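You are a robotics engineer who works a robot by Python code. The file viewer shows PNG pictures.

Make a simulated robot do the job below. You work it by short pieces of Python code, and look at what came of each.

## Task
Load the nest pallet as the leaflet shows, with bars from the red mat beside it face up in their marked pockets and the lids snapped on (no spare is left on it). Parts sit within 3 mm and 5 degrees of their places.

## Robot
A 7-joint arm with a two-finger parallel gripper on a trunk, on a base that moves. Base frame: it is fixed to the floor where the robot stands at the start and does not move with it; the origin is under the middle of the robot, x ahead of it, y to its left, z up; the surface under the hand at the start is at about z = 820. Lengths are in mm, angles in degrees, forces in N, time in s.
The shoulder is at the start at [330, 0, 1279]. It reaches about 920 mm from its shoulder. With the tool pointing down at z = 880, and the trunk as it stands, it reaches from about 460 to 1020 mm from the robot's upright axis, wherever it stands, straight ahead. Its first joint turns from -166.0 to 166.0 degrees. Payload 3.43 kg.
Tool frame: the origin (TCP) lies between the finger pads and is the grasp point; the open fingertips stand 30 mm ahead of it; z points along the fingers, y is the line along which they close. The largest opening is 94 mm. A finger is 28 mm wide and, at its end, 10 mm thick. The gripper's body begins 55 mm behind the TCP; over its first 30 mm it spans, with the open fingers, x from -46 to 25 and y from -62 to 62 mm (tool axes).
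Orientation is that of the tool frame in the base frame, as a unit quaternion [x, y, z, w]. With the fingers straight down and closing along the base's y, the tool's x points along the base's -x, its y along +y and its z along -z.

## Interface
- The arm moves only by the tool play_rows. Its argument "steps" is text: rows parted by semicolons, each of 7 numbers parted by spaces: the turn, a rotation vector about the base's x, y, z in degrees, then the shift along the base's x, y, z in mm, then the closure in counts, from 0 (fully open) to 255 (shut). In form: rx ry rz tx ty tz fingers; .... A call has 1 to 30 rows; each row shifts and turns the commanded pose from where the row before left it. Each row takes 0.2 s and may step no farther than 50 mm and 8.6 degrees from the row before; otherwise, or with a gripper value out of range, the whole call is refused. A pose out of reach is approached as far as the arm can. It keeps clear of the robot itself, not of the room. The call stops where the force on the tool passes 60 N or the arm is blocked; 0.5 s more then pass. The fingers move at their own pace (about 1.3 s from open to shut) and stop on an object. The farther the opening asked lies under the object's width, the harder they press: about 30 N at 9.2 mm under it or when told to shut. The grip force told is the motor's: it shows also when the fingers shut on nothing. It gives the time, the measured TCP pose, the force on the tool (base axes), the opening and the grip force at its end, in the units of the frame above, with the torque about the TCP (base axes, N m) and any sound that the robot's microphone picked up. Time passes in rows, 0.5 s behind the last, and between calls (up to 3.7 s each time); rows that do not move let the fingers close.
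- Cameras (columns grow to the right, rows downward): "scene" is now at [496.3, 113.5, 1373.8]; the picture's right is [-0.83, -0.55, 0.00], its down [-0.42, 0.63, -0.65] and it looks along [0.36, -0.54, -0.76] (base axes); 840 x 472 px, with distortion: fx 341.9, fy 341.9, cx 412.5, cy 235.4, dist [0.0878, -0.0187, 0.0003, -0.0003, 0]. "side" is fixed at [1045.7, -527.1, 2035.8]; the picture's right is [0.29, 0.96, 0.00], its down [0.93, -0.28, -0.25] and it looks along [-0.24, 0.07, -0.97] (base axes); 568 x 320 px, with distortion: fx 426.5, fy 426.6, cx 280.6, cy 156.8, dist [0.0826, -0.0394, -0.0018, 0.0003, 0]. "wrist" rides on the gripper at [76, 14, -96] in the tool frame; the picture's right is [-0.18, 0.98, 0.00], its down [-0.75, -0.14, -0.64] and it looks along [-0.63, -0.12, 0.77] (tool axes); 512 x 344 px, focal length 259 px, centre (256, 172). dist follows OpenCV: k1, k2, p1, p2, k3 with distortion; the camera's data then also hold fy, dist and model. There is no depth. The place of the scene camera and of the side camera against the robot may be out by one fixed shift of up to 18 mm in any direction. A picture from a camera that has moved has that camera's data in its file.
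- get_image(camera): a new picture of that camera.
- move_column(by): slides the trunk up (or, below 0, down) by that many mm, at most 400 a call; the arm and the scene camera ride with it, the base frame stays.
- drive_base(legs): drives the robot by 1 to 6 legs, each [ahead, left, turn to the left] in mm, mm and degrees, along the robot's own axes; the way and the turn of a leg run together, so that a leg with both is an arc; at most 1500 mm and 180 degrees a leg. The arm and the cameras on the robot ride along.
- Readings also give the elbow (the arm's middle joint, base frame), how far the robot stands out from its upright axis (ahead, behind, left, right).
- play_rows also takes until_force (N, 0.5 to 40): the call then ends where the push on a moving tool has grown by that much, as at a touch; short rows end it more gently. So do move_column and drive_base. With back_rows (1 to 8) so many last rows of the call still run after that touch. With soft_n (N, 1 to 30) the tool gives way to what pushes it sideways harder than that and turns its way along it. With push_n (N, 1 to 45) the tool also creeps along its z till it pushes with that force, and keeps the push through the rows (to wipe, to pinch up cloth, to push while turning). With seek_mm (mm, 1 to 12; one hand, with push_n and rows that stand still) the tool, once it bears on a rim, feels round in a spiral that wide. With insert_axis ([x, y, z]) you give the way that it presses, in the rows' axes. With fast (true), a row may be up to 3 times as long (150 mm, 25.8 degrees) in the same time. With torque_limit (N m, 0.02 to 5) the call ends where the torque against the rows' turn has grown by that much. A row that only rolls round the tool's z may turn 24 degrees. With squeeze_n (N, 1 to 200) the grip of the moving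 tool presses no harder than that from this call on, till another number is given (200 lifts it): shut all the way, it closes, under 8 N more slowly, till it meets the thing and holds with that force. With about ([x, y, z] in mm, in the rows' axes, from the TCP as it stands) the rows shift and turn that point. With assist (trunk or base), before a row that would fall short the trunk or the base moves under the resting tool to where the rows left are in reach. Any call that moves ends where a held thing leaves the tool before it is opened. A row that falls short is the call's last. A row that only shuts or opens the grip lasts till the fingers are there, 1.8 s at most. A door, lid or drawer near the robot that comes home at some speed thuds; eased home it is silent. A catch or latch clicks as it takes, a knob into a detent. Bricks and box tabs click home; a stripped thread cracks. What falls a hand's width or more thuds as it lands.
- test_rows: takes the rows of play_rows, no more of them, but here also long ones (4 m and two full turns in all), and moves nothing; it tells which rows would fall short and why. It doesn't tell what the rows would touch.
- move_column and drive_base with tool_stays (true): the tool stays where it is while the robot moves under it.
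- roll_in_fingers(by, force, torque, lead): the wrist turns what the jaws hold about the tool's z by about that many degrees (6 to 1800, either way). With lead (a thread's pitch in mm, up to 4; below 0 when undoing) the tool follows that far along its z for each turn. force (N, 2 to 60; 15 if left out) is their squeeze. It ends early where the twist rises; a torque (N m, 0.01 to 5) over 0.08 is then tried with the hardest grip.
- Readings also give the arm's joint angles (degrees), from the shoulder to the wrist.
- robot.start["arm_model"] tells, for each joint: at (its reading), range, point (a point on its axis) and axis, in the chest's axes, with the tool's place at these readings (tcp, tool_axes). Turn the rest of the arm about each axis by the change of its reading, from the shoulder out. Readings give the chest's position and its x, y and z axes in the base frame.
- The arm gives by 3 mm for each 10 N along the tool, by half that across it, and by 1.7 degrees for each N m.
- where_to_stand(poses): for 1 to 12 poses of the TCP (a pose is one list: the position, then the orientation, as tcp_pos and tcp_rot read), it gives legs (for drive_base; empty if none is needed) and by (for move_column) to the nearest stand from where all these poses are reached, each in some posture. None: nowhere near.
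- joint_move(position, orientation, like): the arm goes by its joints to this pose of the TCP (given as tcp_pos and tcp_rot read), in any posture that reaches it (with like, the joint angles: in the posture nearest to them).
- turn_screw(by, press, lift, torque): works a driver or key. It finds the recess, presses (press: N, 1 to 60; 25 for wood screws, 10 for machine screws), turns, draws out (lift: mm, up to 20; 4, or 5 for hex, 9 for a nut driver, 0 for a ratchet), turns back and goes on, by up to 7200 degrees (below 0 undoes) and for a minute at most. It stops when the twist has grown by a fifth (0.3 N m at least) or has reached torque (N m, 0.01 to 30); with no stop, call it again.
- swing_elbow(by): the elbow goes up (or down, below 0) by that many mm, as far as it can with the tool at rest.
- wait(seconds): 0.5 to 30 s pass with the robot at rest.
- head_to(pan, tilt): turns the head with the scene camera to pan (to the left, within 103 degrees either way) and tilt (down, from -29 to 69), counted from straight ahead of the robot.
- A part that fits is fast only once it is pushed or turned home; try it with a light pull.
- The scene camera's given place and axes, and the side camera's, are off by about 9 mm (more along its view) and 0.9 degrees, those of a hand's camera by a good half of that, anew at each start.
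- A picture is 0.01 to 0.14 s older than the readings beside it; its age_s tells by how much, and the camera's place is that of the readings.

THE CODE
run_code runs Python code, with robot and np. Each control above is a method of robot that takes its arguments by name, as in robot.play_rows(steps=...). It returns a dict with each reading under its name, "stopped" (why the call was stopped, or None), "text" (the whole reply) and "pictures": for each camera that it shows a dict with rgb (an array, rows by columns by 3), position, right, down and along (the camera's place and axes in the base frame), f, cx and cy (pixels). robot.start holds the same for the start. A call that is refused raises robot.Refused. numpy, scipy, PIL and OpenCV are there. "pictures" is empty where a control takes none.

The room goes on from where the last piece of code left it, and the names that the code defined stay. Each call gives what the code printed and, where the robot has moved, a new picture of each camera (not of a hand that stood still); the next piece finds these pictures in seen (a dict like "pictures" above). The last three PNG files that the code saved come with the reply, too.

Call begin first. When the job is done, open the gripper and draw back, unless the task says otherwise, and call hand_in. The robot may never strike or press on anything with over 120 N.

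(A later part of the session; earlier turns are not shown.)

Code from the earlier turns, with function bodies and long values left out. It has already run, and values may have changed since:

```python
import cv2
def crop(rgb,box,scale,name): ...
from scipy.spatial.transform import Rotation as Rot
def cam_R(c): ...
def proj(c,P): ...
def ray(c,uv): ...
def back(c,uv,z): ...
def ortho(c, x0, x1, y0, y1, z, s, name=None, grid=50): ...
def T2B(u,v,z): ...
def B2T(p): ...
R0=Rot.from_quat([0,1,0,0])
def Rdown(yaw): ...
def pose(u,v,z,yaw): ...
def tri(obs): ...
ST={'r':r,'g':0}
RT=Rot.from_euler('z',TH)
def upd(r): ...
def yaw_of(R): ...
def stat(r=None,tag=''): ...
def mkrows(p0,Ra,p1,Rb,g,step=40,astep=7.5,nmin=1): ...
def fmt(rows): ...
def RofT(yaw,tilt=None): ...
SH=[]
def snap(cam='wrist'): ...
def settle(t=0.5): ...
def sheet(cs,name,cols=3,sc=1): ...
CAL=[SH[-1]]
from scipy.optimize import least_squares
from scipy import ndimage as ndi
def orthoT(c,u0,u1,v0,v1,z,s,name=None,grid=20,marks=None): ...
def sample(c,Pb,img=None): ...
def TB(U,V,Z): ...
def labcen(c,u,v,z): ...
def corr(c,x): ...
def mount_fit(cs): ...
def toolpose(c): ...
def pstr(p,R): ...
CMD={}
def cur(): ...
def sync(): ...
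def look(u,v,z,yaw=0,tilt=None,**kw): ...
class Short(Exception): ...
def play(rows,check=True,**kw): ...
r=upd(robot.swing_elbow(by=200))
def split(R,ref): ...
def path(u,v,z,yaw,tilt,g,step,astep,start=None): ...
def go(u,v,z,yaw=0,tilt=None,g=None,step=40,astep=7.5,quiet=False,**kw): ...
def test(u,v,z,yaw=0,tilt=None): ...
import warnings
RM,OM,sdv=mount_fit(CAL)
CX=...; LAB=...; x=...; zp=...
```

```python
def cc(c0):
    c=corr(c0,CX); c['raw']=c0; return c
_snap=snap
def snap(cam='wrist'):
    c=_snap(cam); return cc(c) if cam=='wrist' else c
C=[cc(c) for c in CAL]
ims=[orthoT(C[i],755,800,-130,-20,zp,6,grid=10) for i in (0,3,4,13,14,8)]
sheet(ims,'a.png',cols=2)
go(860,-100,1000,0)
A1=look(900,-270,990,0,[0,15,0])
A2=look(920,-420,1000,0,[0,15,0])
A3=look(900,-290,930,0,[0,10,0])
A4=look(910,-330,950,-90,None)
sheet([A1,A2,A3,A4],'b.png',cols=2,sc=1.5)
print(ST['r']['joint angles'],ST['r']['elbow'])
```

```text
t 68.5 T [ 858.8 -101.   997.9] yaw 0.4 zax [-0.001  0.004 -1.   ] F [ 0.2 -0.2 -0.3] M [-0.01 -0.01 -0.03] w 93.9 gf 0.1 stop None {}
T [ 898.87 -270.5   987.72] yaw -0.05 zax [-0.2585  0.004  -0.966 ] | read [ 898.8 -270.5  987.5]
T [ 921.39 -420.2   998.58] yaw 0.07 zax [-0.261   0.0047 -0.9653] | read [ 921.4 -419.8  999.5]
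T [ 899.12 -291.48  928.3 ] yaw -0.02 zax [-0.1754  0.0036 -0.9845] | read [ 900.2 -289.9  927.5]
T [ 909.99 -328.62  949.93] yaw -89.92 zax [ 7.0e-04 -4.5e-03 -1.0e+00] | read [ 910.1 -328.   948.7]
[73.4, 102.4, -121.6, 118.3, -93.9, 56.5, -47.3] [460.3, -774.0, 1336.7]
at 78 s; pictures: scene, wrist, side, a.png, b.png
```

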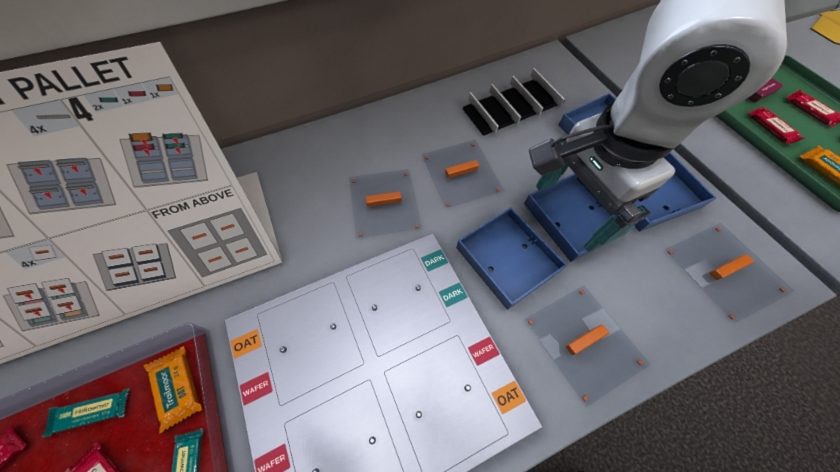

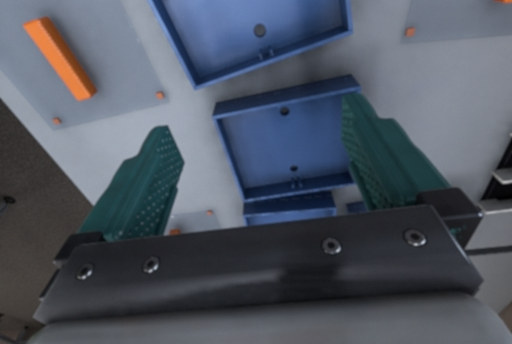

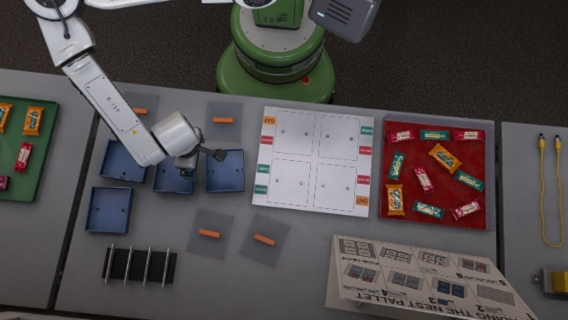

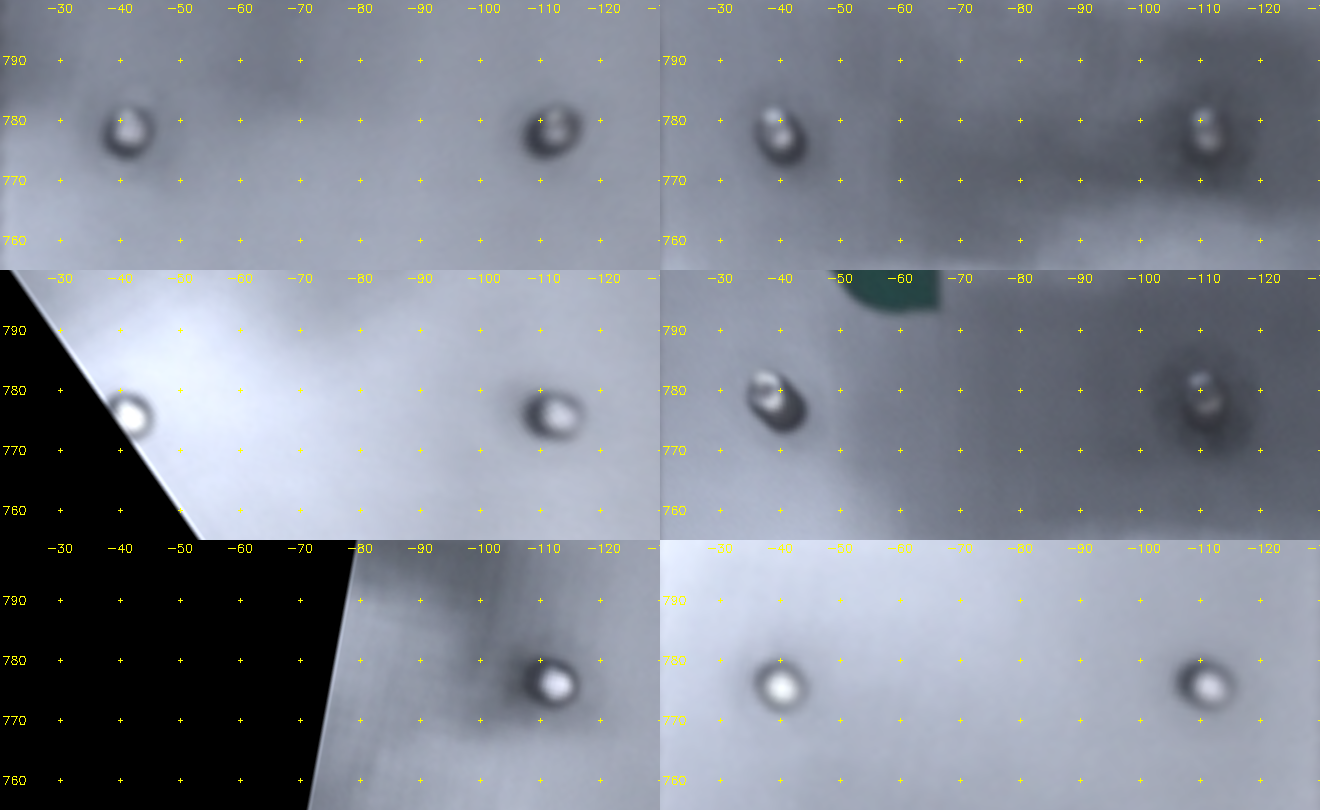

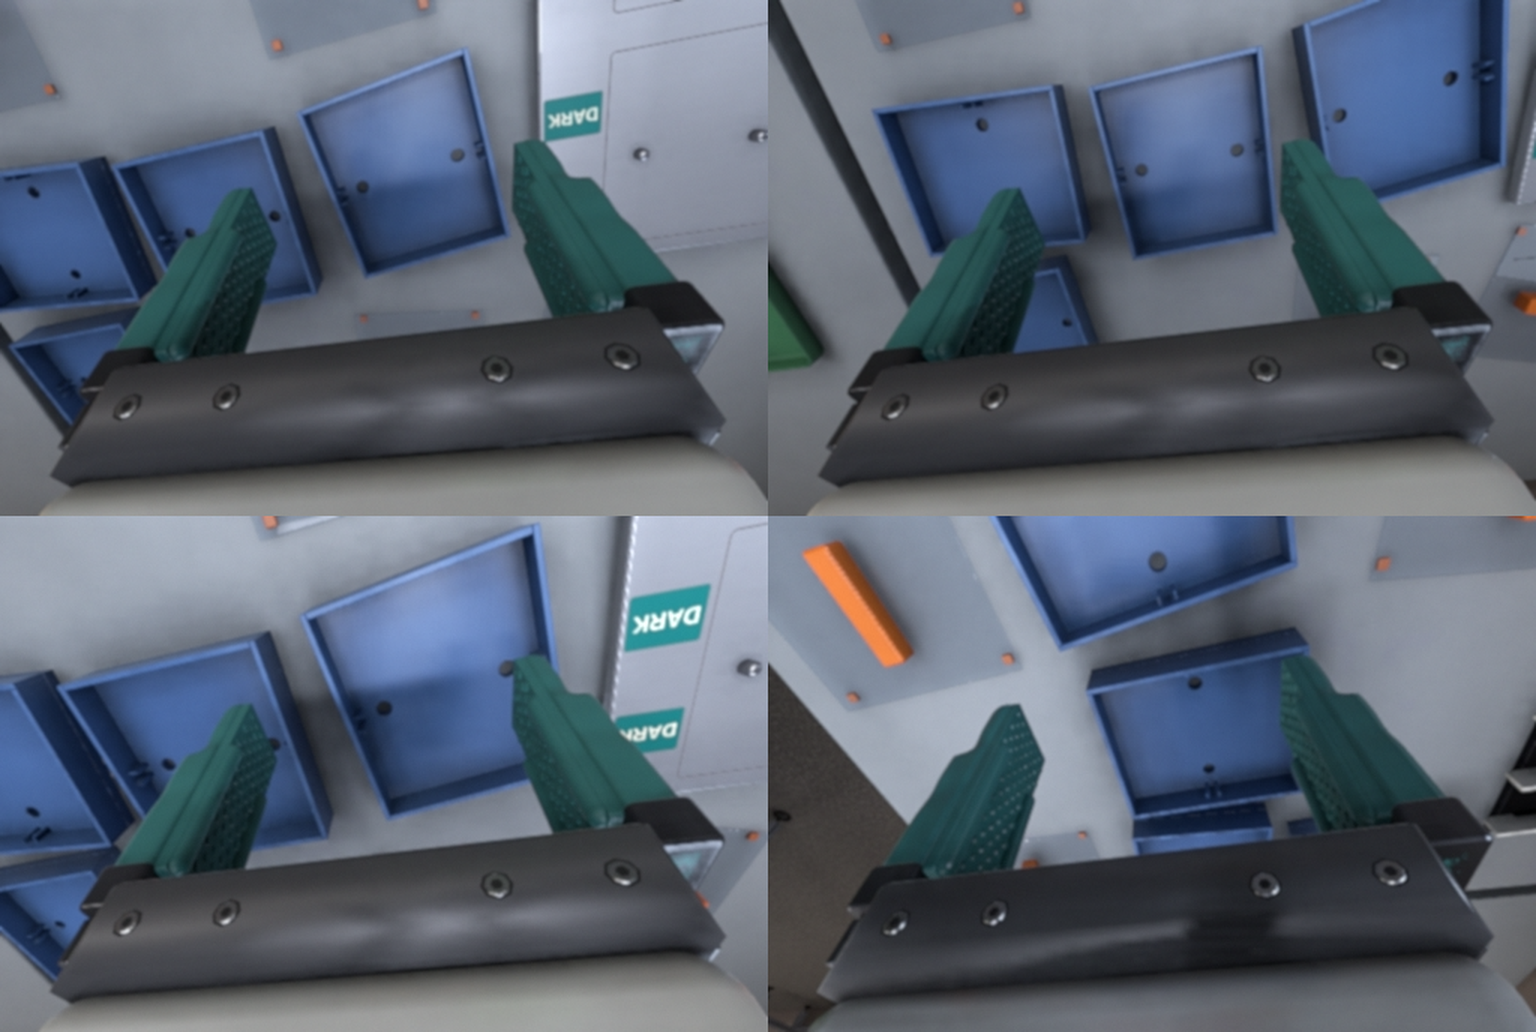

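```python
def px(x,y,ox=0,oy=0,s=1.5): return ((x-ox+0.5)/s-0.5,(y-oy+0.5)/s-0.5)
for obs in [[(A1,px(467,48)),(A3,px(539,523,0,516))],[(A1,px(300,111)),(A3,px(301,613,0,516)),(A2,px(1305,24,768)),(A4,px(1061,648,768,516))],[(A1,px(367,277)),(A3,px(387,819,0,516)),(A4,px(1297,564,768,516))],[(A1,px(509,236)),(A2,px(1503,163,768))],
  [(A1,px(363,187)),(A3,px(384,708,0,516)),(A2,px(1339,115,768)),(A4,px(1157,562,768,516))],[(A1,px(457,155)),(A2,px(1450,78,768))]]:
    X,e=tri(obs); print(B2T(X).round(1),e)
ims=[orthoT(c,830,990,-360,-200,850,4,grid=20) for c in (A1,A3,A2,A4)]
sheet(ims,'a.png',cols=2)
```

```text
[ 842.3 -217.9  841.2] [array([ 0.1, -0.9]), array([-0.2,  1.2])]
[ 859.2 -325.4  842.6] [array([-0.9, -0.1]), array([2.6, 1.3]), array([-0.8, -0.2]), array([-0.8,  0.3])]
[ 983.9 -306.8  841.9] [array([-0.7,  0.2]), array([ 1.4, -0.6]), array([0.3, 0.8])]
[ 963.  -200.4  847.2] [array([-0.3, -0.9]), array([0.3, 0.9])]
[ 917.8 -297.5  825.5] [array([-0.3, -0.6]), array([1.1, 0.1]), array([-0.2,  0.5]), array([0. , 0.8])]
[ 906.5 -228.2  826.2] [array([-0.1, -0.4]), array([0. , 0.4])]
at 78 s; pictures: a.png
```

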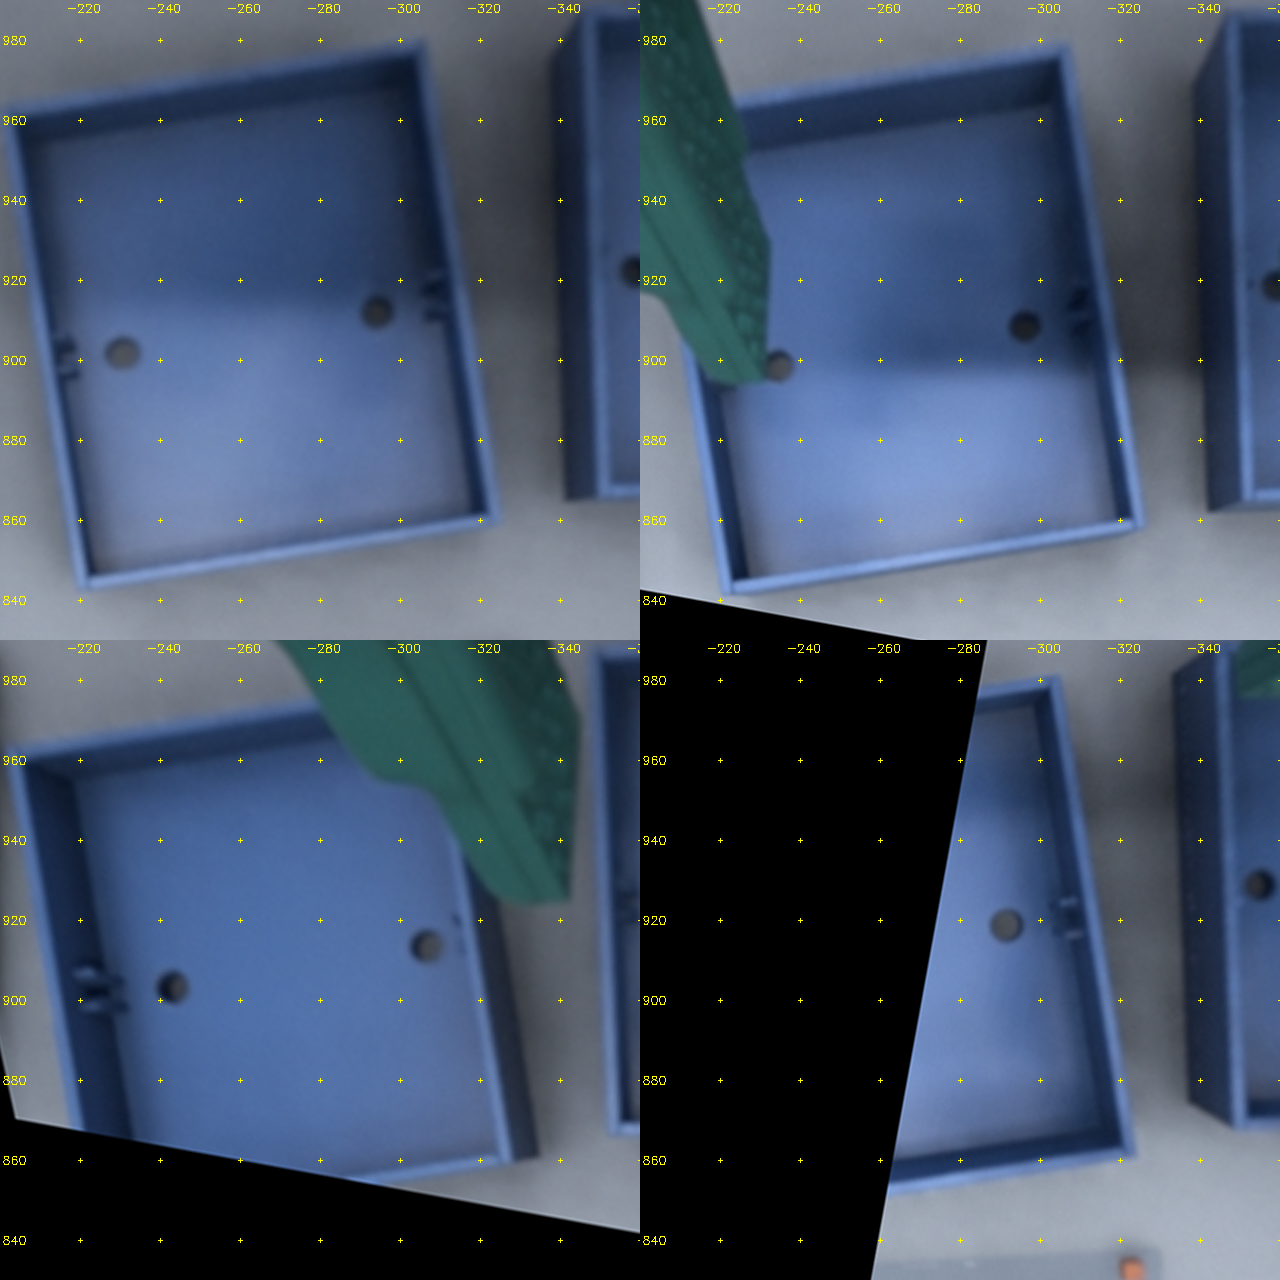

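```python
def rz2(a): a=np.radians(a); return np.array([[np.cos(a),-np.sin(a)],[np.sin(a),np.cos(a)]])
def gripmask(c):
    im=np.asarray(c['rgb'],np.float32); r_,g_,b_=im[...,0],im[...,1],im[...,2]
    m=((g_>r_+12)&(g_>b_-4)&(r_<90)).astype(np.uint8)
    m=cv2.morphologyEx(m,cv2.MORPH_OPEN,np.ones((3,3)))
    cv2.fillPoly(m,[np.array([(0,344),(30,310),(65,230),(172,228),(362,205),(450,184),(466,186),(486,215),(490,290),(512,320),(512,344)])],1)
    return cv2.dilate(m,np.ones((9,9))).astype(np.float32)
def rim_pts(c,X,rng=4,n=14):
    # X: function local(a,b)->base 3D ; returns pixel obs of the rim ridge
    im=np.asarray(c['rgb'],np.float32); f=ndi.gaussian_filter(im[...,2]-0.6*im[...,0],0.6); m=gripmask(c)
    out=[]; d=np.arange(-rng,rng+.01,0.1)
    A,B=TRAY['a'],TRAY['b']
    for side in range(4):
        for t in np.linspace(-0.88,0.88,n):
            if side<2: sg=1-2*side; la=sg*(A+d); lb=np.full_like(d,t*B)
            else:
                if abs(t)<0.15: continue
                sg=1-2*(side-2); lb=sg*(B+d); la=np.full_like(d,t*A)
            Pb=X(la,lb); mm=sample(c,Pb,m)
            if np.any(np.isnan(mm)) or mm.max()>0: continue
            p=sample(c,Pb,f); k=int(np.argmax(p))
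            if k<8 or k>len(d)-9: continue
            lo=max(p[:k].min(),p[k:].min())
            if p[k]-lo<8: continue
            th=(p[k]+lo)/2; i0=k; i1=k
            while p[i0]>th: i0-=1
            while p[i1]>th: i1+=1
            w=np.clip(p[i0:i1+1]-th,0,None); kk=(w*np.arange(i0,i1+1)).sum()/w.sum()
            Pk=np.array([np.interp(kk,np.arange(len(d)),Pb[:,q]) for q in range(3)])
            out.append((side,proj(c,Pk)))
    return out
TRAY=dict(a=60.5,b=51.5,h=845.5)
def trayX(u,v,yaw,z):
    R=rz2(yaw)
    return lambda a,b: TB(u+R[0,0]*a+R[0,1]*b,v+R[1,0]*a+R[1,1]*b,z)
def fit_tray(cs,u,v,yaw,z,free=False,rng=5,freez=False):
    x=np.array([u,v,yaw,z,TRAY['a'],TRAY['b']],float)
    for it in range(3):
        obs=[(c,rim_pts(c,trayX(*x[:4]),rng if it==0 else 4)) for c in cs]
        obs=[(c,np.array([o[0] for o in ob]),np.array([o[1] for o in ob])) for c,ob in obs if len(ob)]
        def res(y):
            e=[]
            for c,sd_,uv in obs:
                L=(B2T(back(c,uv,y[3]))[:,:2]-y[:2])@rz2(y[2])
                e.append(np.choose(sd_,[L[:,0]-y[4],-L[:,0]-y[4],L[:,1]-y[5],-L[:,1]-y[5]]))
            return np.r_[np.concatenate(e),(y[3]-z)*(0.001 if free or freez else 100),(y[4]-TRAY['a'])*(0.001 if free else 100),(y[5]-TRAY['b'])*(0.001 if free else 100)]
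        s_=least_squares(res,x,loss='soft_l1',f_scale=0.3); x=s_.x
        if free: TRAY['a'],TRAY['b']=x[4],x[5]
    print('tray',x.round(2),'n',[np.bincount(o[1],minlength=4).tolist() for o in obs],'rms %.2f'%np.sqrt(np.mean(s_.fun**2)))
    return x
t1=fit_tray([A1,A2,A3,A4],912.2,-262.9,9.26,845,free=True)
ims=[orthoT(c,820,1010,-640,-190,t1[3],2.5,grid=20) for c in (A1,A2)]
sheet(ims,'a.png',cols=1)
```

```text
tray [ 912.15 -262.72    9.26  846.05   60.85   53.14] n [[14, 14, 12, 12], [9, 3, 9, 6], [11, 14, 6, 12], [2, 8, 0, 12]] rms 0.51
at 78 s; pictures: a.png
```

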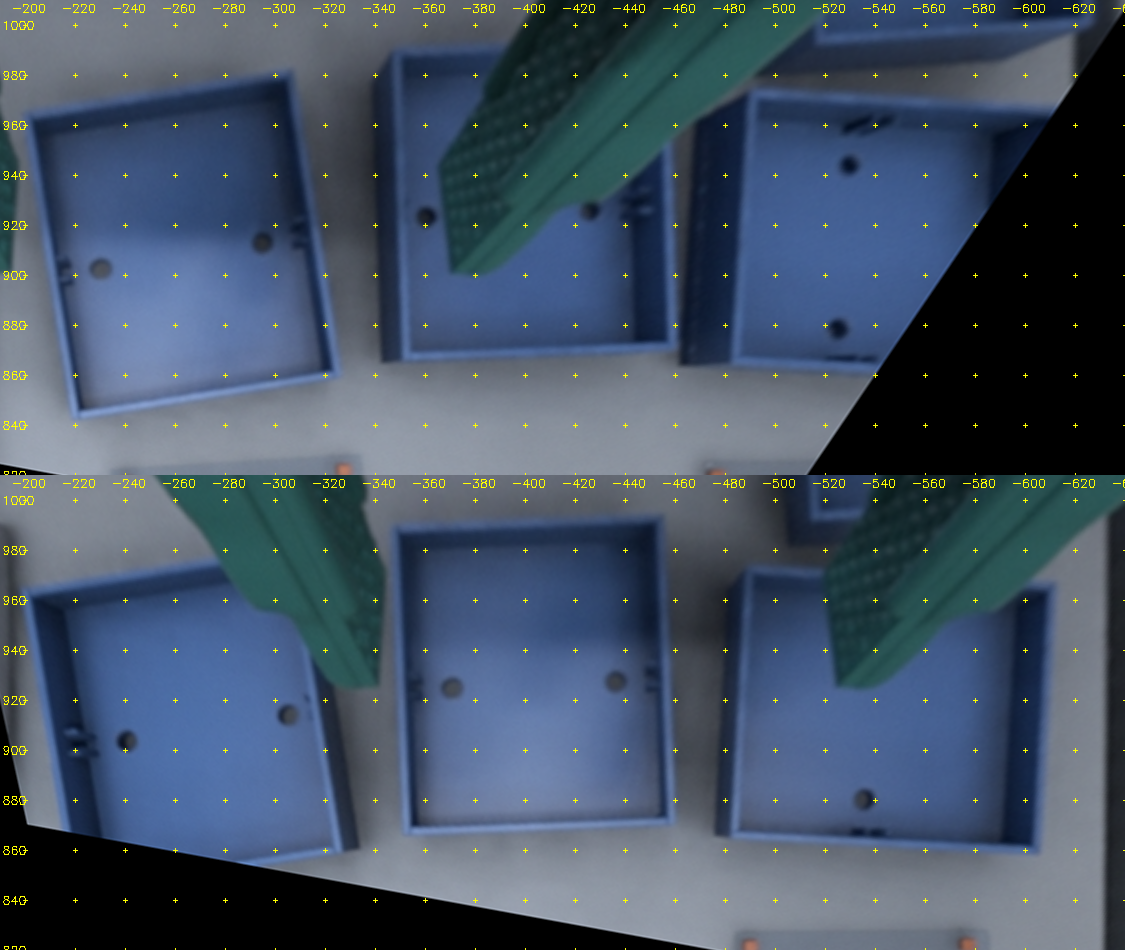

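```python
def cnt(w): return int(round(255*(1-w/94)))
def grip(g,n=1,**kw): return play([[0,0,0,0,0,0,g]]*n,**kw)
def where():
    c=snap(); p,R=toolpose(c); return c,B2T(p),R
def fine(u,v,z,yaw,tilt=None,tol=0.25,n=3,**kw):
    # go there, then trim the commanded pose till the camera-derived pose agrees
    go(u,v,z,yaw,tilt,quiet=True,**kw)
    for i in range(n):
        settle(); c=snap(); p,R=toolpose(c)
        d=T2B(u,v,z)-p; rv=(RofT(yaw,tilt)*R.inv()).as_rotvec(degrees=True)
        if (np.linalg.norm(d)<tol and np.linalg.norm(rv)<0.15) or i==n-1: break
        play([list(rv)+list(d)+[ST['g']]],check=False)
    CMD['p'],CMD['R']=p,R
    print('at',pstr(p,R),'it',i); return c
def wallpt(t,sg=-1):
    return t[:2]+rz2(t[2])@[sg*TRAY['a'],0]
w=wallpt(t1); print(w)
go(w[0],w[1],930,t1[2]-90,g=cnt(26))
B1=fine(w[0],w[1],890,t1[2]-90)
crop(B1['rgb'],(0,0,512,344),2.5,'a.png')
fit_tray([B1],*t1[:4])
stat()
```

```text
[ 852.09840787 -272.51873778]
 t 79.6 T [ 849.  -269.7  929.6] yaw -80.4 zax [-0.003 -0.001 -1.   ] F [ 0.1  0.1 -0.7] M [-0.   -0.02  0.01] w 26.3 gf 0.2 stop None {}
at T [ 852.24 -272.58  891.13] yaw -81.03 zax [-1.1e-03  8.0e-04 -1.0e+00] it 2
Traceback (most recent call last):
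  File "code21", line 22, in <module>
    fit_tray([B1],*t1[:4])
    ~~~~~~~~^^^^^^^^^^^^^^
  File "code20", line 48, in fit_tray
    s_=least_squares(res,x,loss='soft_l1',f_scale=0.3); x=s_.x
  File "code20", line 47, in res
    return np.r_[np.concatenate(e),(y[3]-z)*(0.001 if free or freez else 100),(y[4]-TRAY['a'])*(0.001 if free else 100),(y[5]-TRAY['b'])*(0.001 if free else 100)]
                 ~~~~~~~~~~~~~~^^^
ValueError: need at least one array to concatenate
at 84 s; pictures: scene, wrist, side, a.png
```

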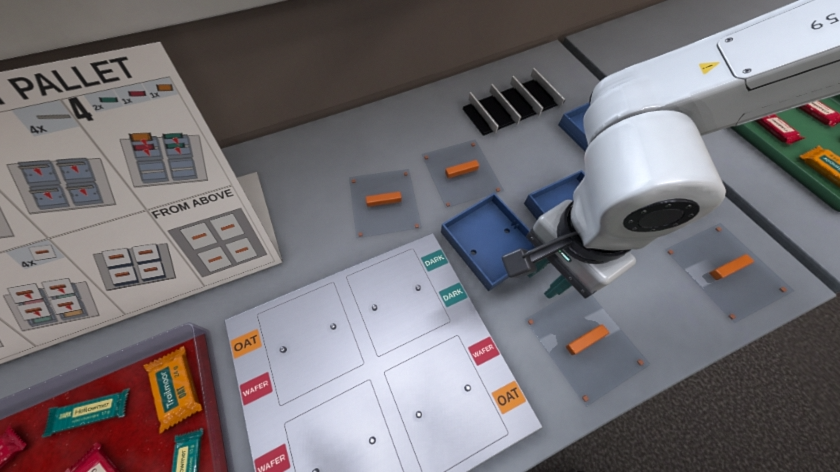

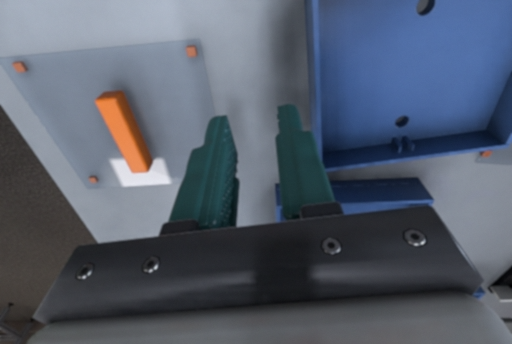

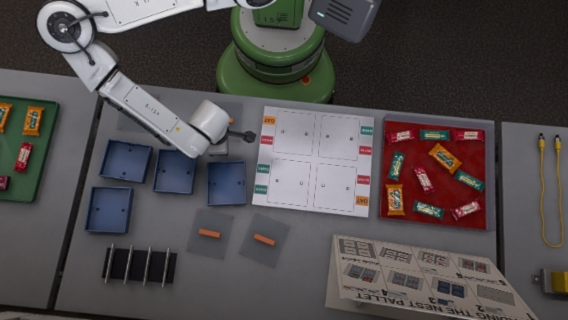

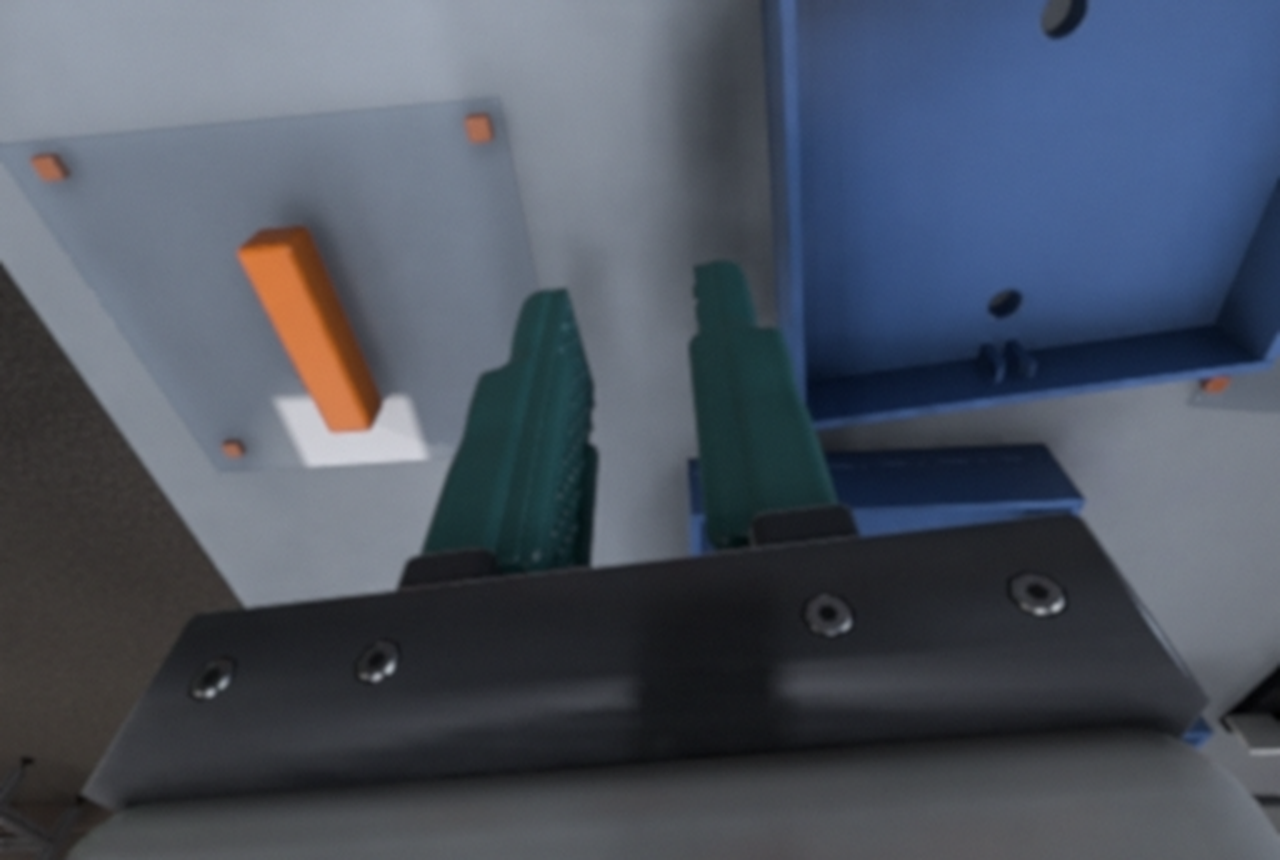

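```python
for c in SH[-4:]: print(pstr(*toolpose(c)),B2T(c['tcp']).round(1),c['age_s'])
sheet(SH[-4:],'a.png',cols=2,sc=1.5)
print(ST['r']['text']); print(ST['g'])
```

```text
T [ 909.99 -328.62  949.93] yaw -89.92 zax [ 7.0e-04 -4.5e-03 -1.0e+00] [ 910.1 -328.   948.7] 0.034
T [ 851.93 -271.93  888.04] yaw -80.45 zax [-5.0e-04 -1.9e-03 -1.0e+00] [ 851.1 -271.   887.6] 0.042
T [ 850.61 -272.74  888.82] yaw -80.87 zax [-3.e-03  9.e-04 -1.e+00] [ 851.7 -271.3  889.4] 0.048
T [ 852.24 -272.58  891.13] yaw -81.03 zax [-1.1e-03  8.0e-04 -1.0e+00] [ 851.4 -272.2  890. ] 0.052
time_s: 83.6
tcp_pos: [677.4, -583.2, 890.0]
tcp_rot: [0.787, 0.616, -0.001, 0.0]
wrist_force: [-0.2, 0.1, 0.4]
mean force: [-0.16, 0.22, 0.16]
wrist_torque: [-0.03, -0.02, 0.04]
gripper_width: 26.3
grasp_force: 0.2
joint angles: [67.9, 95.3, -128.5, 126.4, -110.5, 56.4, -35.9]
elbow: [493.2, -777.1, 1291.1]
trunk travel left (down, up): [-474.0, 136.0]
robot x, y, heading: [162.9, -279.0, -22.7]
stands out: [703.0, 450.0, 346.0, 415.0]
chest position: [469.3, -407.7, 1277.8]
chest axes: [[0.9223, -0.3865, -0.0002], [0.3865, 0.9223, 0.0001], [0.0001, -0.0001, 1.0]]
head pan, tilt: [-25.0, 62.1]
184
at 84 s; pictures: a.png
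```

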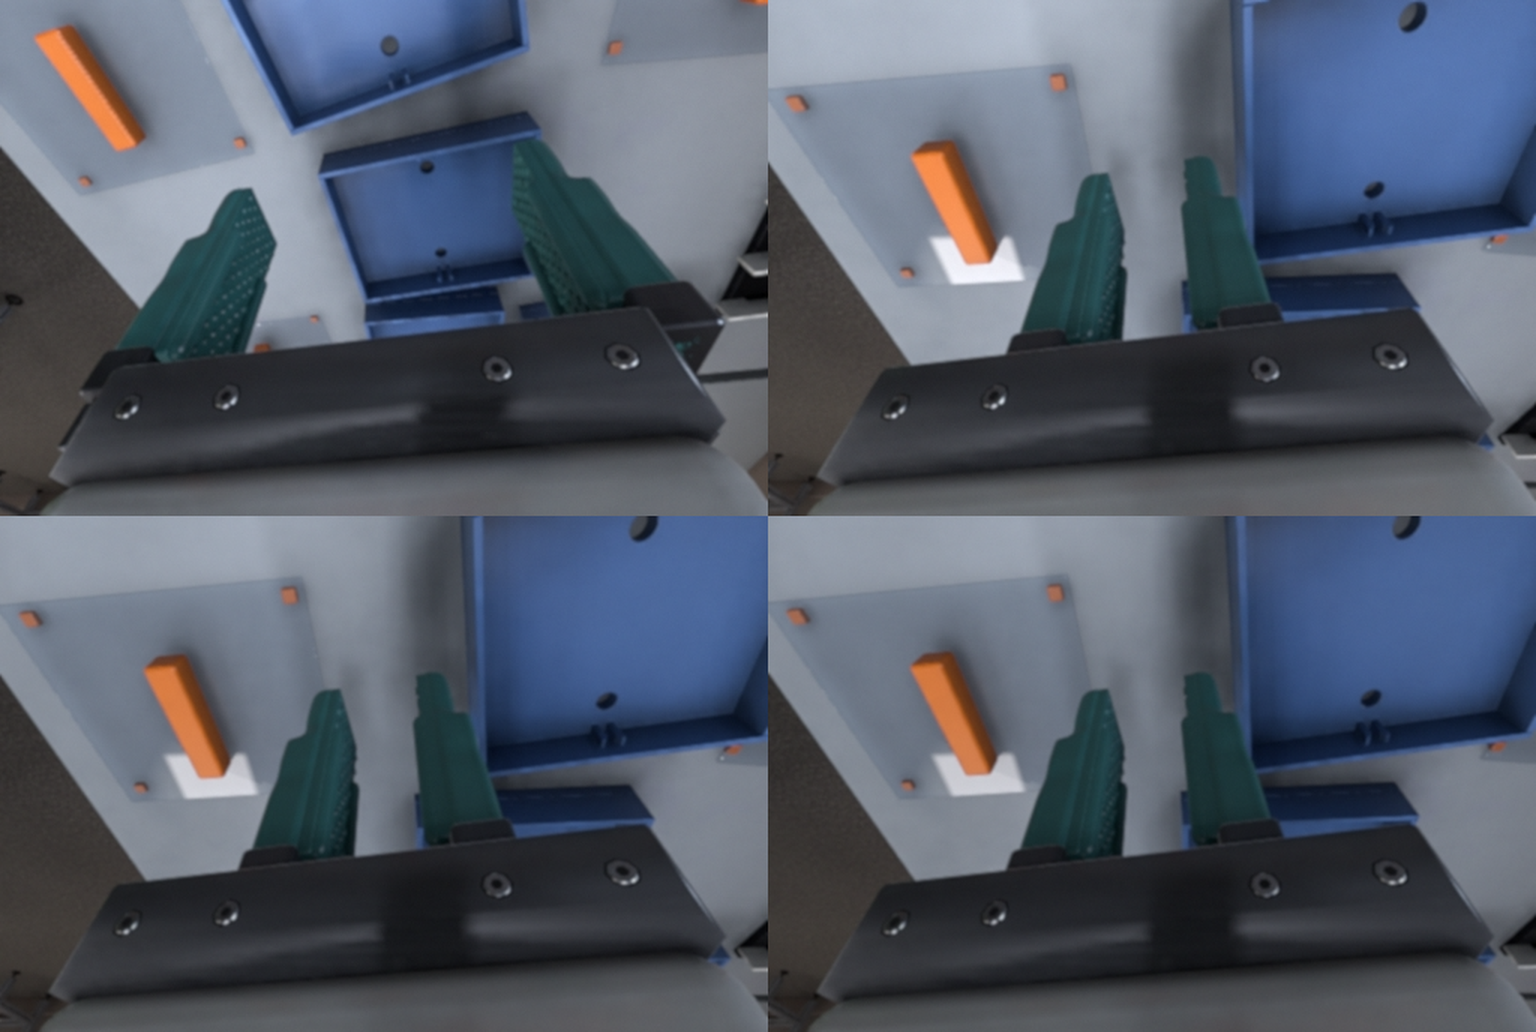

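```python
H=B2T(back(B1,[(425,3),(402,121)],825.5)); print(H)
cen=H.mean(0); d=H[0]-H[1]; yw=np.degrees(np.arctan2(-d[0],d[1])); print(cen,yw)
go(852,-272,940,-81,step=25)
B2=look(900,-290,960,-85)
t1=fit_tray([B1,B2],cen[0],cen[1],yw,846.05)
orthoT(B2,840,1040,-360,-160,846,4,'a.png')
```

```text
[[ 942.81633799 -216.04739782  825.5       ]
 [ 954.73968705 -286.95953212  825.5       ]]
[ 948.77801252 -251.50346497  825.5       ] 9.544580451452505
 t 84.4 T [ 853.2 -271.2  941.4] yaw -80.9 zax [-0.001 -0.002 -1.   ] F [ 0.4 -0.5 -0.7] M [ 0.03 -0.03 -0.03] w 26.3 gf 0.0 stop None {}
T [ 901.14 -289.47  961.74] yaw -85.01 zax [ 0.0073  0.004  -1.    ] | read [ 899.9 -288.5  962.4]
tray [ 948.31 -252.58    8.45  846.05   60.85   53.14] n [[0, 10, 0, 12], [7, 11, 0, 12]] rms 0.35
at 86 s; pictures: scene, wrist, side, a.png
```

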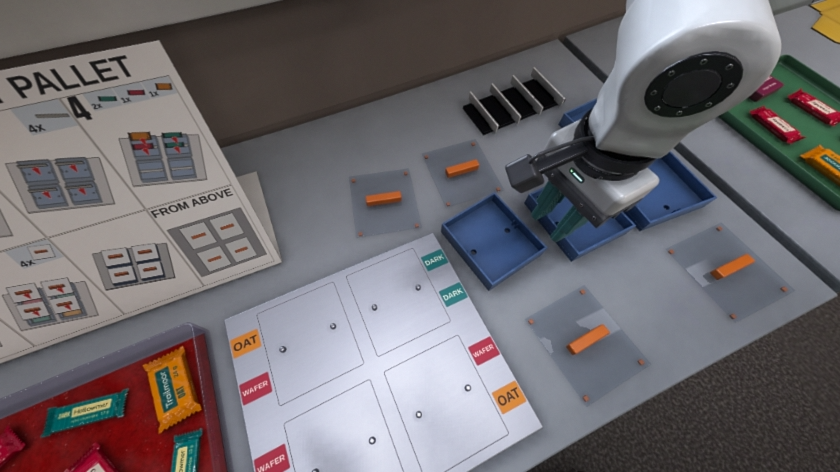

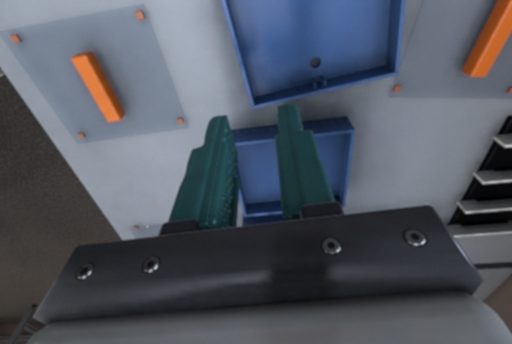

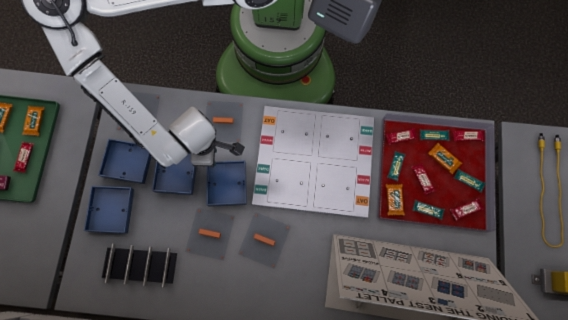

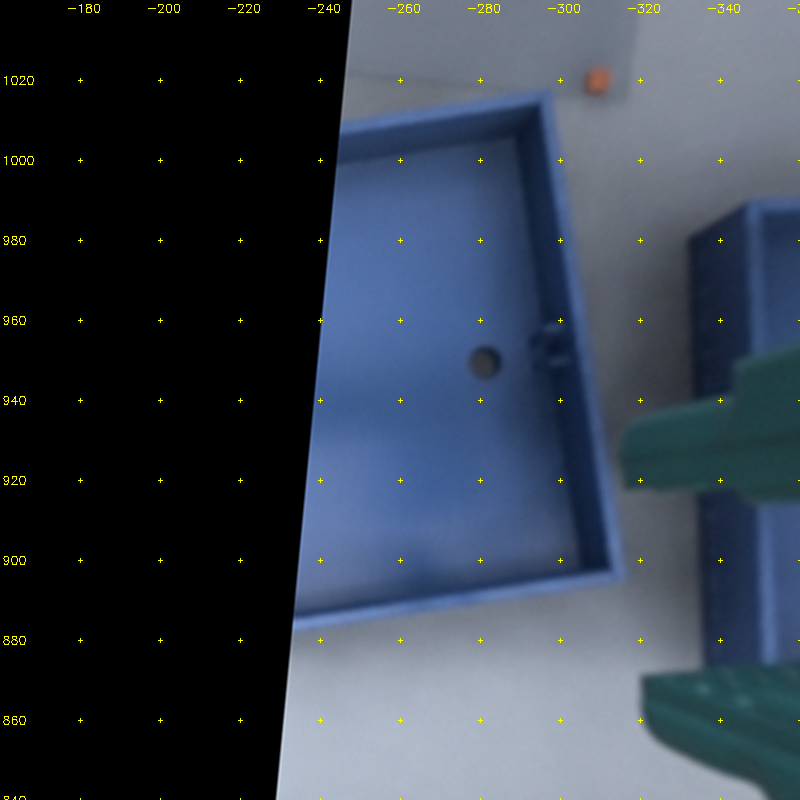

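```python
B3=look(930,-215,940,-82)
t1=fit_tray([B1,B2,B3],*t1[:4])
def rel(du=0,dv=0,dz=0,dyaw=0,n=1,g=None,hold=0,**kw):
    d=T2B(du,dv,dz); g=ST['g'] if g is None else g
    return play([[0,0,dyaw/n]+list(d/n)+[g]]*n+[[0,0,0,0,0,0,g]]*hold,check=False,**kw)
def err():
    c=robot.get_image(camera='wrist')['pictures']['wrist']; p,R=toolpose(c)
    return np.r_[B2T(p-CMD['p']),B2T((R*CMD['R'].inv()).as_rotvec(degrees=True))].round(2)
print(err())
settle(); print('wait',err())
for d in [(0,0,0),(0,0,0),(0.5,0,0),(0.5,0,0),(0.5,0,0),(0.5,0,0),(-1,0,0),(-1,0,0),(0,1,0),(0,1,0),(0,0,-2),(0,0,-2),(0,0,-2),(0,0,-2),(0,0,8),(0,0,-8)]:
    rel(*d); print(d,err(),ST['r']['time_s'])
```

```text
T [ 932.13 -213.35  942.18] yaw -81.85 zax [ 0.0042  0.0014 -1.    ] | read [ 931.7 -212.2  942. ]
tray [ 948.03 -252.51    8.74  846.05   60.85   53.14] n [[0, 10, 0, 12], [7, 11, 0, 12], [14, 5, 12, 6]] rms 0.39
[ 2.13  1.65  2.18  0.08 -0.24  0.15]
wait [ 2.12  1.66  2.17  0.08 -0.24  0.15]
(0, 0, 0) [ 2.12  1.65  2.18  0.08 -0.24  0.15] 88.8
(0, 0, 0) [ 2.12  1.65  2.18  0.08 -0.24  0.15] 89.1
(0.5, 0, 0) [ 1.63  1.66  2.17  0.08 -0.24  0.15] 89.4
(0.5, 0, 0) [ 1.35  1.64  1.88  0.08 -0.24  0.15] 89.9
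(0.5, 0, 0) [ 3.    0.43  0.7   0.06 -0.09  0.2 ] 90.3
(0.5, 0, 0) [ 2.5   0.44  0.7   0.07 -0.08  0.2 ] 90.6
(-1, 0, 0) [ 1.    0.69  1.07  0.01 -0.24  0.19] 92.1
(-1, 0, 0) [ 0.22  0.98  1.9   0.07 -0.09  0.25] 92.6
(0, 1, 0) [ 2.2   2.14  0.73  0.11 -0.21  0.21] 93.1
(0, 1, 0) [ 1.53  1.39  0.44  0.1  -0.22  0.19] 93.5
(0, 0, -2) [-0.04  1.34  0.42  0.05 -0.17  0.15] 94.0
(0, 0, -2) [-0.31  0.33  1.09  0.07 -0.24  0.17] 94.7
(0, 0, -2) [ 1.59 -0.64  0.68  0.07 -0.15  0.17] 95.3
(0, 0, -2) [ 1.24  0.17  0.8  -0.01 -0.12  0.18] 95.8
(0, 0, 8) [ 1.63  0.29 -0.21  0.07 -0.11  0.15] 96.4
(0, 0, -8) [ 0.57  0.43  1.45 -0.05 -0.14  0.24] 97.0
at 97 s; pictures: scene, wrist, side
```

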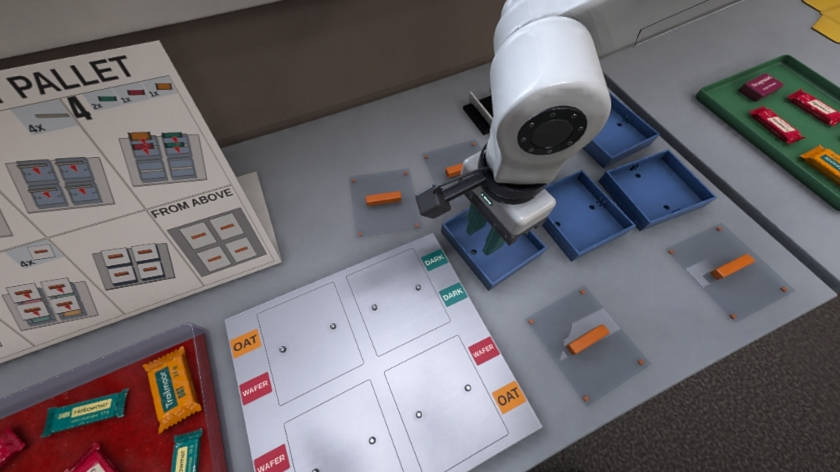

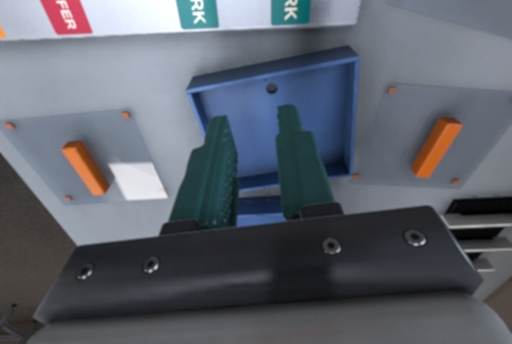

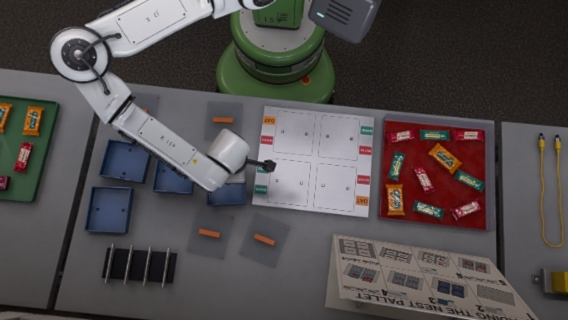

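```python
def fine(u,v,z,yaw,tilt=None,tol=0.6,n=4,zt=1.2,verbose=True,**kw):
    go(u,v,z,yaw,tilt,quiet=True,**kw)
    if ST['r']['stopped']: raise Exception(ST['r']['text'])
    for i in range(n):
        c=snap(); p,R=toolpose(c)
        d=T2B(u,v,z)-p; rv=(RofT(yaw,tilt)*R.inv()).as_rotvec(degrees=True)
        # pull the tracked command toward what is seen
        CMD['p']=CMD['p']+0.5*(p-CMD['p']); CMD['R']=Rot.from_rotvec(0.5*(R*CMD['R'].inv()).as_rotvec())*CMD['R']
        if (np.linalg.norm(d[:2])<tol and abs(d[2])<zt and np.linalg.norm(rv)<0.3) or i==n-1: break
        play([list(0.7*rv)+list(0.7*d)+[ST['g']]],check=False)
    if verbose: print('at',pstr(p,R),'it',i)
    return c
w=wallpt(t1); print(w)
go(w[0],w[1],925,t1[2]-90,step=25)
B4=fine(w[0],w[1],888,t1[2]-90,step=15)
tt=fit_tray([B4],*t1[:4])
assert np.linalg.norm(tt[:2]-t1[:2])<1.5
B5=fine(w[0],w[1],861,t1[2]-90,step=10,until_force=6)
stat()
```

```text
[ 887.89171161 -261.75268603]
 t 98.1 T [ 888.8 -259.1  926.1] yaw -81.3 zax [ 0.004  0.003 -1.   ] F [-0.4  0.1  0.7] M [-0.03  0.02 -0.04] w 26.3 gf 0.1 stop None {}
at T [ 887.55 -261.51  887.55] yaw -81.32 zax [ 0.0028  0.0018 -1.    ] it 3
tray [ 948.05 -251.89    8.75  846.05   60.85   53.14] n [[12, 13, 4, 7]] rms 0.28
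at T [ 888.09 -261.48  861.37] yaw -81.40 zax [ 0.003   0.0015 -1.    ] it 0
 t 102.4 T [ 888.1 -261.3  861.8] yaw -81.3 zax [ 0.003  0.001 -1.   ] F [0.5 0.5 0.6] M [ 0.02 -0.   -0.01] w 26.3 gf 0.0 stop None {}
at 102 s; pictures: scene, wrist, side
```

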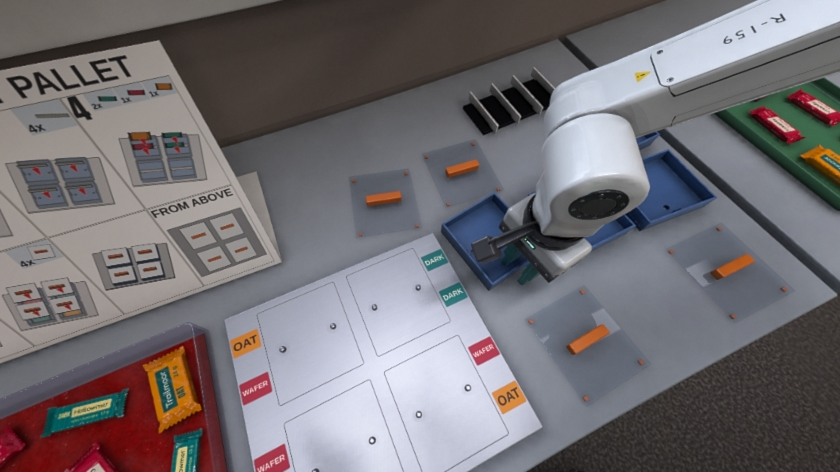

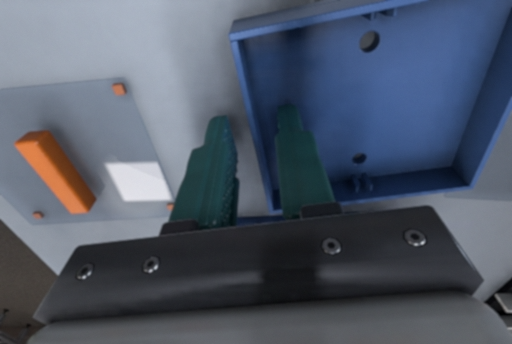

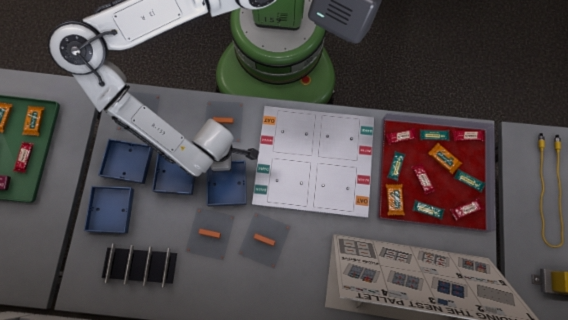

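```python
def hole(c,P0,rad=4.5,z=None,normal=None):
    # centre of a round hole whose top edge lies in a plane through P0 (base frame)
    im=np.asarray(c['rgb'],np.float32); f=ndi.gaussian_filter(im[...,2]-im[...,0],0.5)
    P=np.array(P0,float); d=np.arange(1.5,8.5,0.1)
    for it in range(3):
        pts=[]
        for a in np.radians(np.arange(0,360,10)):
            e=np.array([np.cos(a),np.sin(a),0]); p=sample(c,P+d[:,None]*e,f)
            if np.any(np.isnan(p)): continue
            g=np.gradient(p); k=np.argmax(g); 
            if 2<k<len(d)-3: pts.append((P+d[k]*e)[:2])
        pts=np.array(pts)
        s_=least_squares(lambda y:np.linalg.norm(pts-y[:2],axis=1)-y[2],[P[0],P[1],rad],loss='soft_l1',f_scale=0.2)
        P[:2]=s_.x[:2]
    return P,s_.x[2],np.sqrt(np.mean(s_.fun**2))
def holes(c,t,dz=-20.5):
    out=[]
    for sg in (1,-1):
        q=t[:2]+rz2(t[2])@[0,35*sg]; P,r_,e=hole(c,T2B(q[0],q[1],t[3]+dz)); out.append(B2T(P)); print(' hole',B2T(P).round(2),'r %.2f e %.2f'%(r_,e))
    d=out[0]-out[1]; m=(out[0]+out[1])/2; y=np.degrees(np.arctan2(-d[0],d[1])); print(' mid',m.round(2),'yaw %.2f dist %.2f'%(y,np.linalg.norm(d)))
    return m,y
fit_tray([B5],*t1[:4]); holes(B5,t1)
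grip(255); settle(); stat()
B6,p,R=where(); print(pstr(*toolpose(B6))); tt=fit_tray([B6],*t1[:4]); holes(B6,tt)
rel(dz=40,n=4); settle(); stat()
B7,p7,R=where(); print(pstr(*toolpose(B7))); t7=fit_tray([B7],tt[0]+p7[0]-p[0],tt[1]+p7[1]-p[1],tt[2],tt[3]+p7[2]-p[2]); holes(B7,t7)
sheet([B6,B7],'a.png',cols=2,sc=1.5)
```

```text
tray [ 948.19 -250.22    8.72  846.05   60.85   53.14] n [[6, 11, 5, 0]] rms 0.31
 hole [ 942.73 -215.97  825.55] r 4.52 e 0.16
 hole [ 953.58 -285.71  825.55] r 4.14 e 0.36
 mid [ 948.16 -250.84  825.55] yaw 8.85 dist 70.58
 t 103.8 T [ 888.2 -261.2  861.3] yaw -81.3 zax [ 0.001  0.002 -1.   ] F [-0.8  0.6 -0.5] M [-0.04  0.06  0.03] w 2.2 gf 30.2 stop None {}
T [ 888.22 -261.48  860.96] yaw -81.40 zax [ 0.0021  0.0016 -1.    ]
tray [ 947.82 -250.51    8.59  846.05   60.85   53.14] n [[5, 5, 5, 0]] rms 0.07
 hole [ 942.48 -216.11  825.55] r 4.54 e 0.12
 hole [ 953.21 -286.23  825.55] r 4.26 e 0.35
 mid [ 947.85 -251.17  825.55] yaw 8.69 dist 70.93
 t 105.5 T [ 887.7 -262.9  900.7] yaw -81.3 zax [-0.004  0.    -1.   ] F [ 0.1 -0.6 -1.5] M [0.01 0.09 0.  ] w 2.2 gf 30.4 stop None {}
T [ 887.87 -262.28  901.23] yaw -81.31 zax [-8.0e-04  2.1e-03 -1.0e+00]
tray [ 947.19 -251.53    8.22  886.32   60.85   53.14] n [[5, 5, 5, 0]] rms 0.17
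 hole [ 942.02 -216.85  865.82] r 4.41 e 0.19
 hole [ 952.71 -286.66  865.82] r 4.35 e 0.33
 mid [ 947.37 -251.76  865.82] yaw 8.71 dist 70.63
at 106 s; pictures: scene, wrist, side, a.png
```

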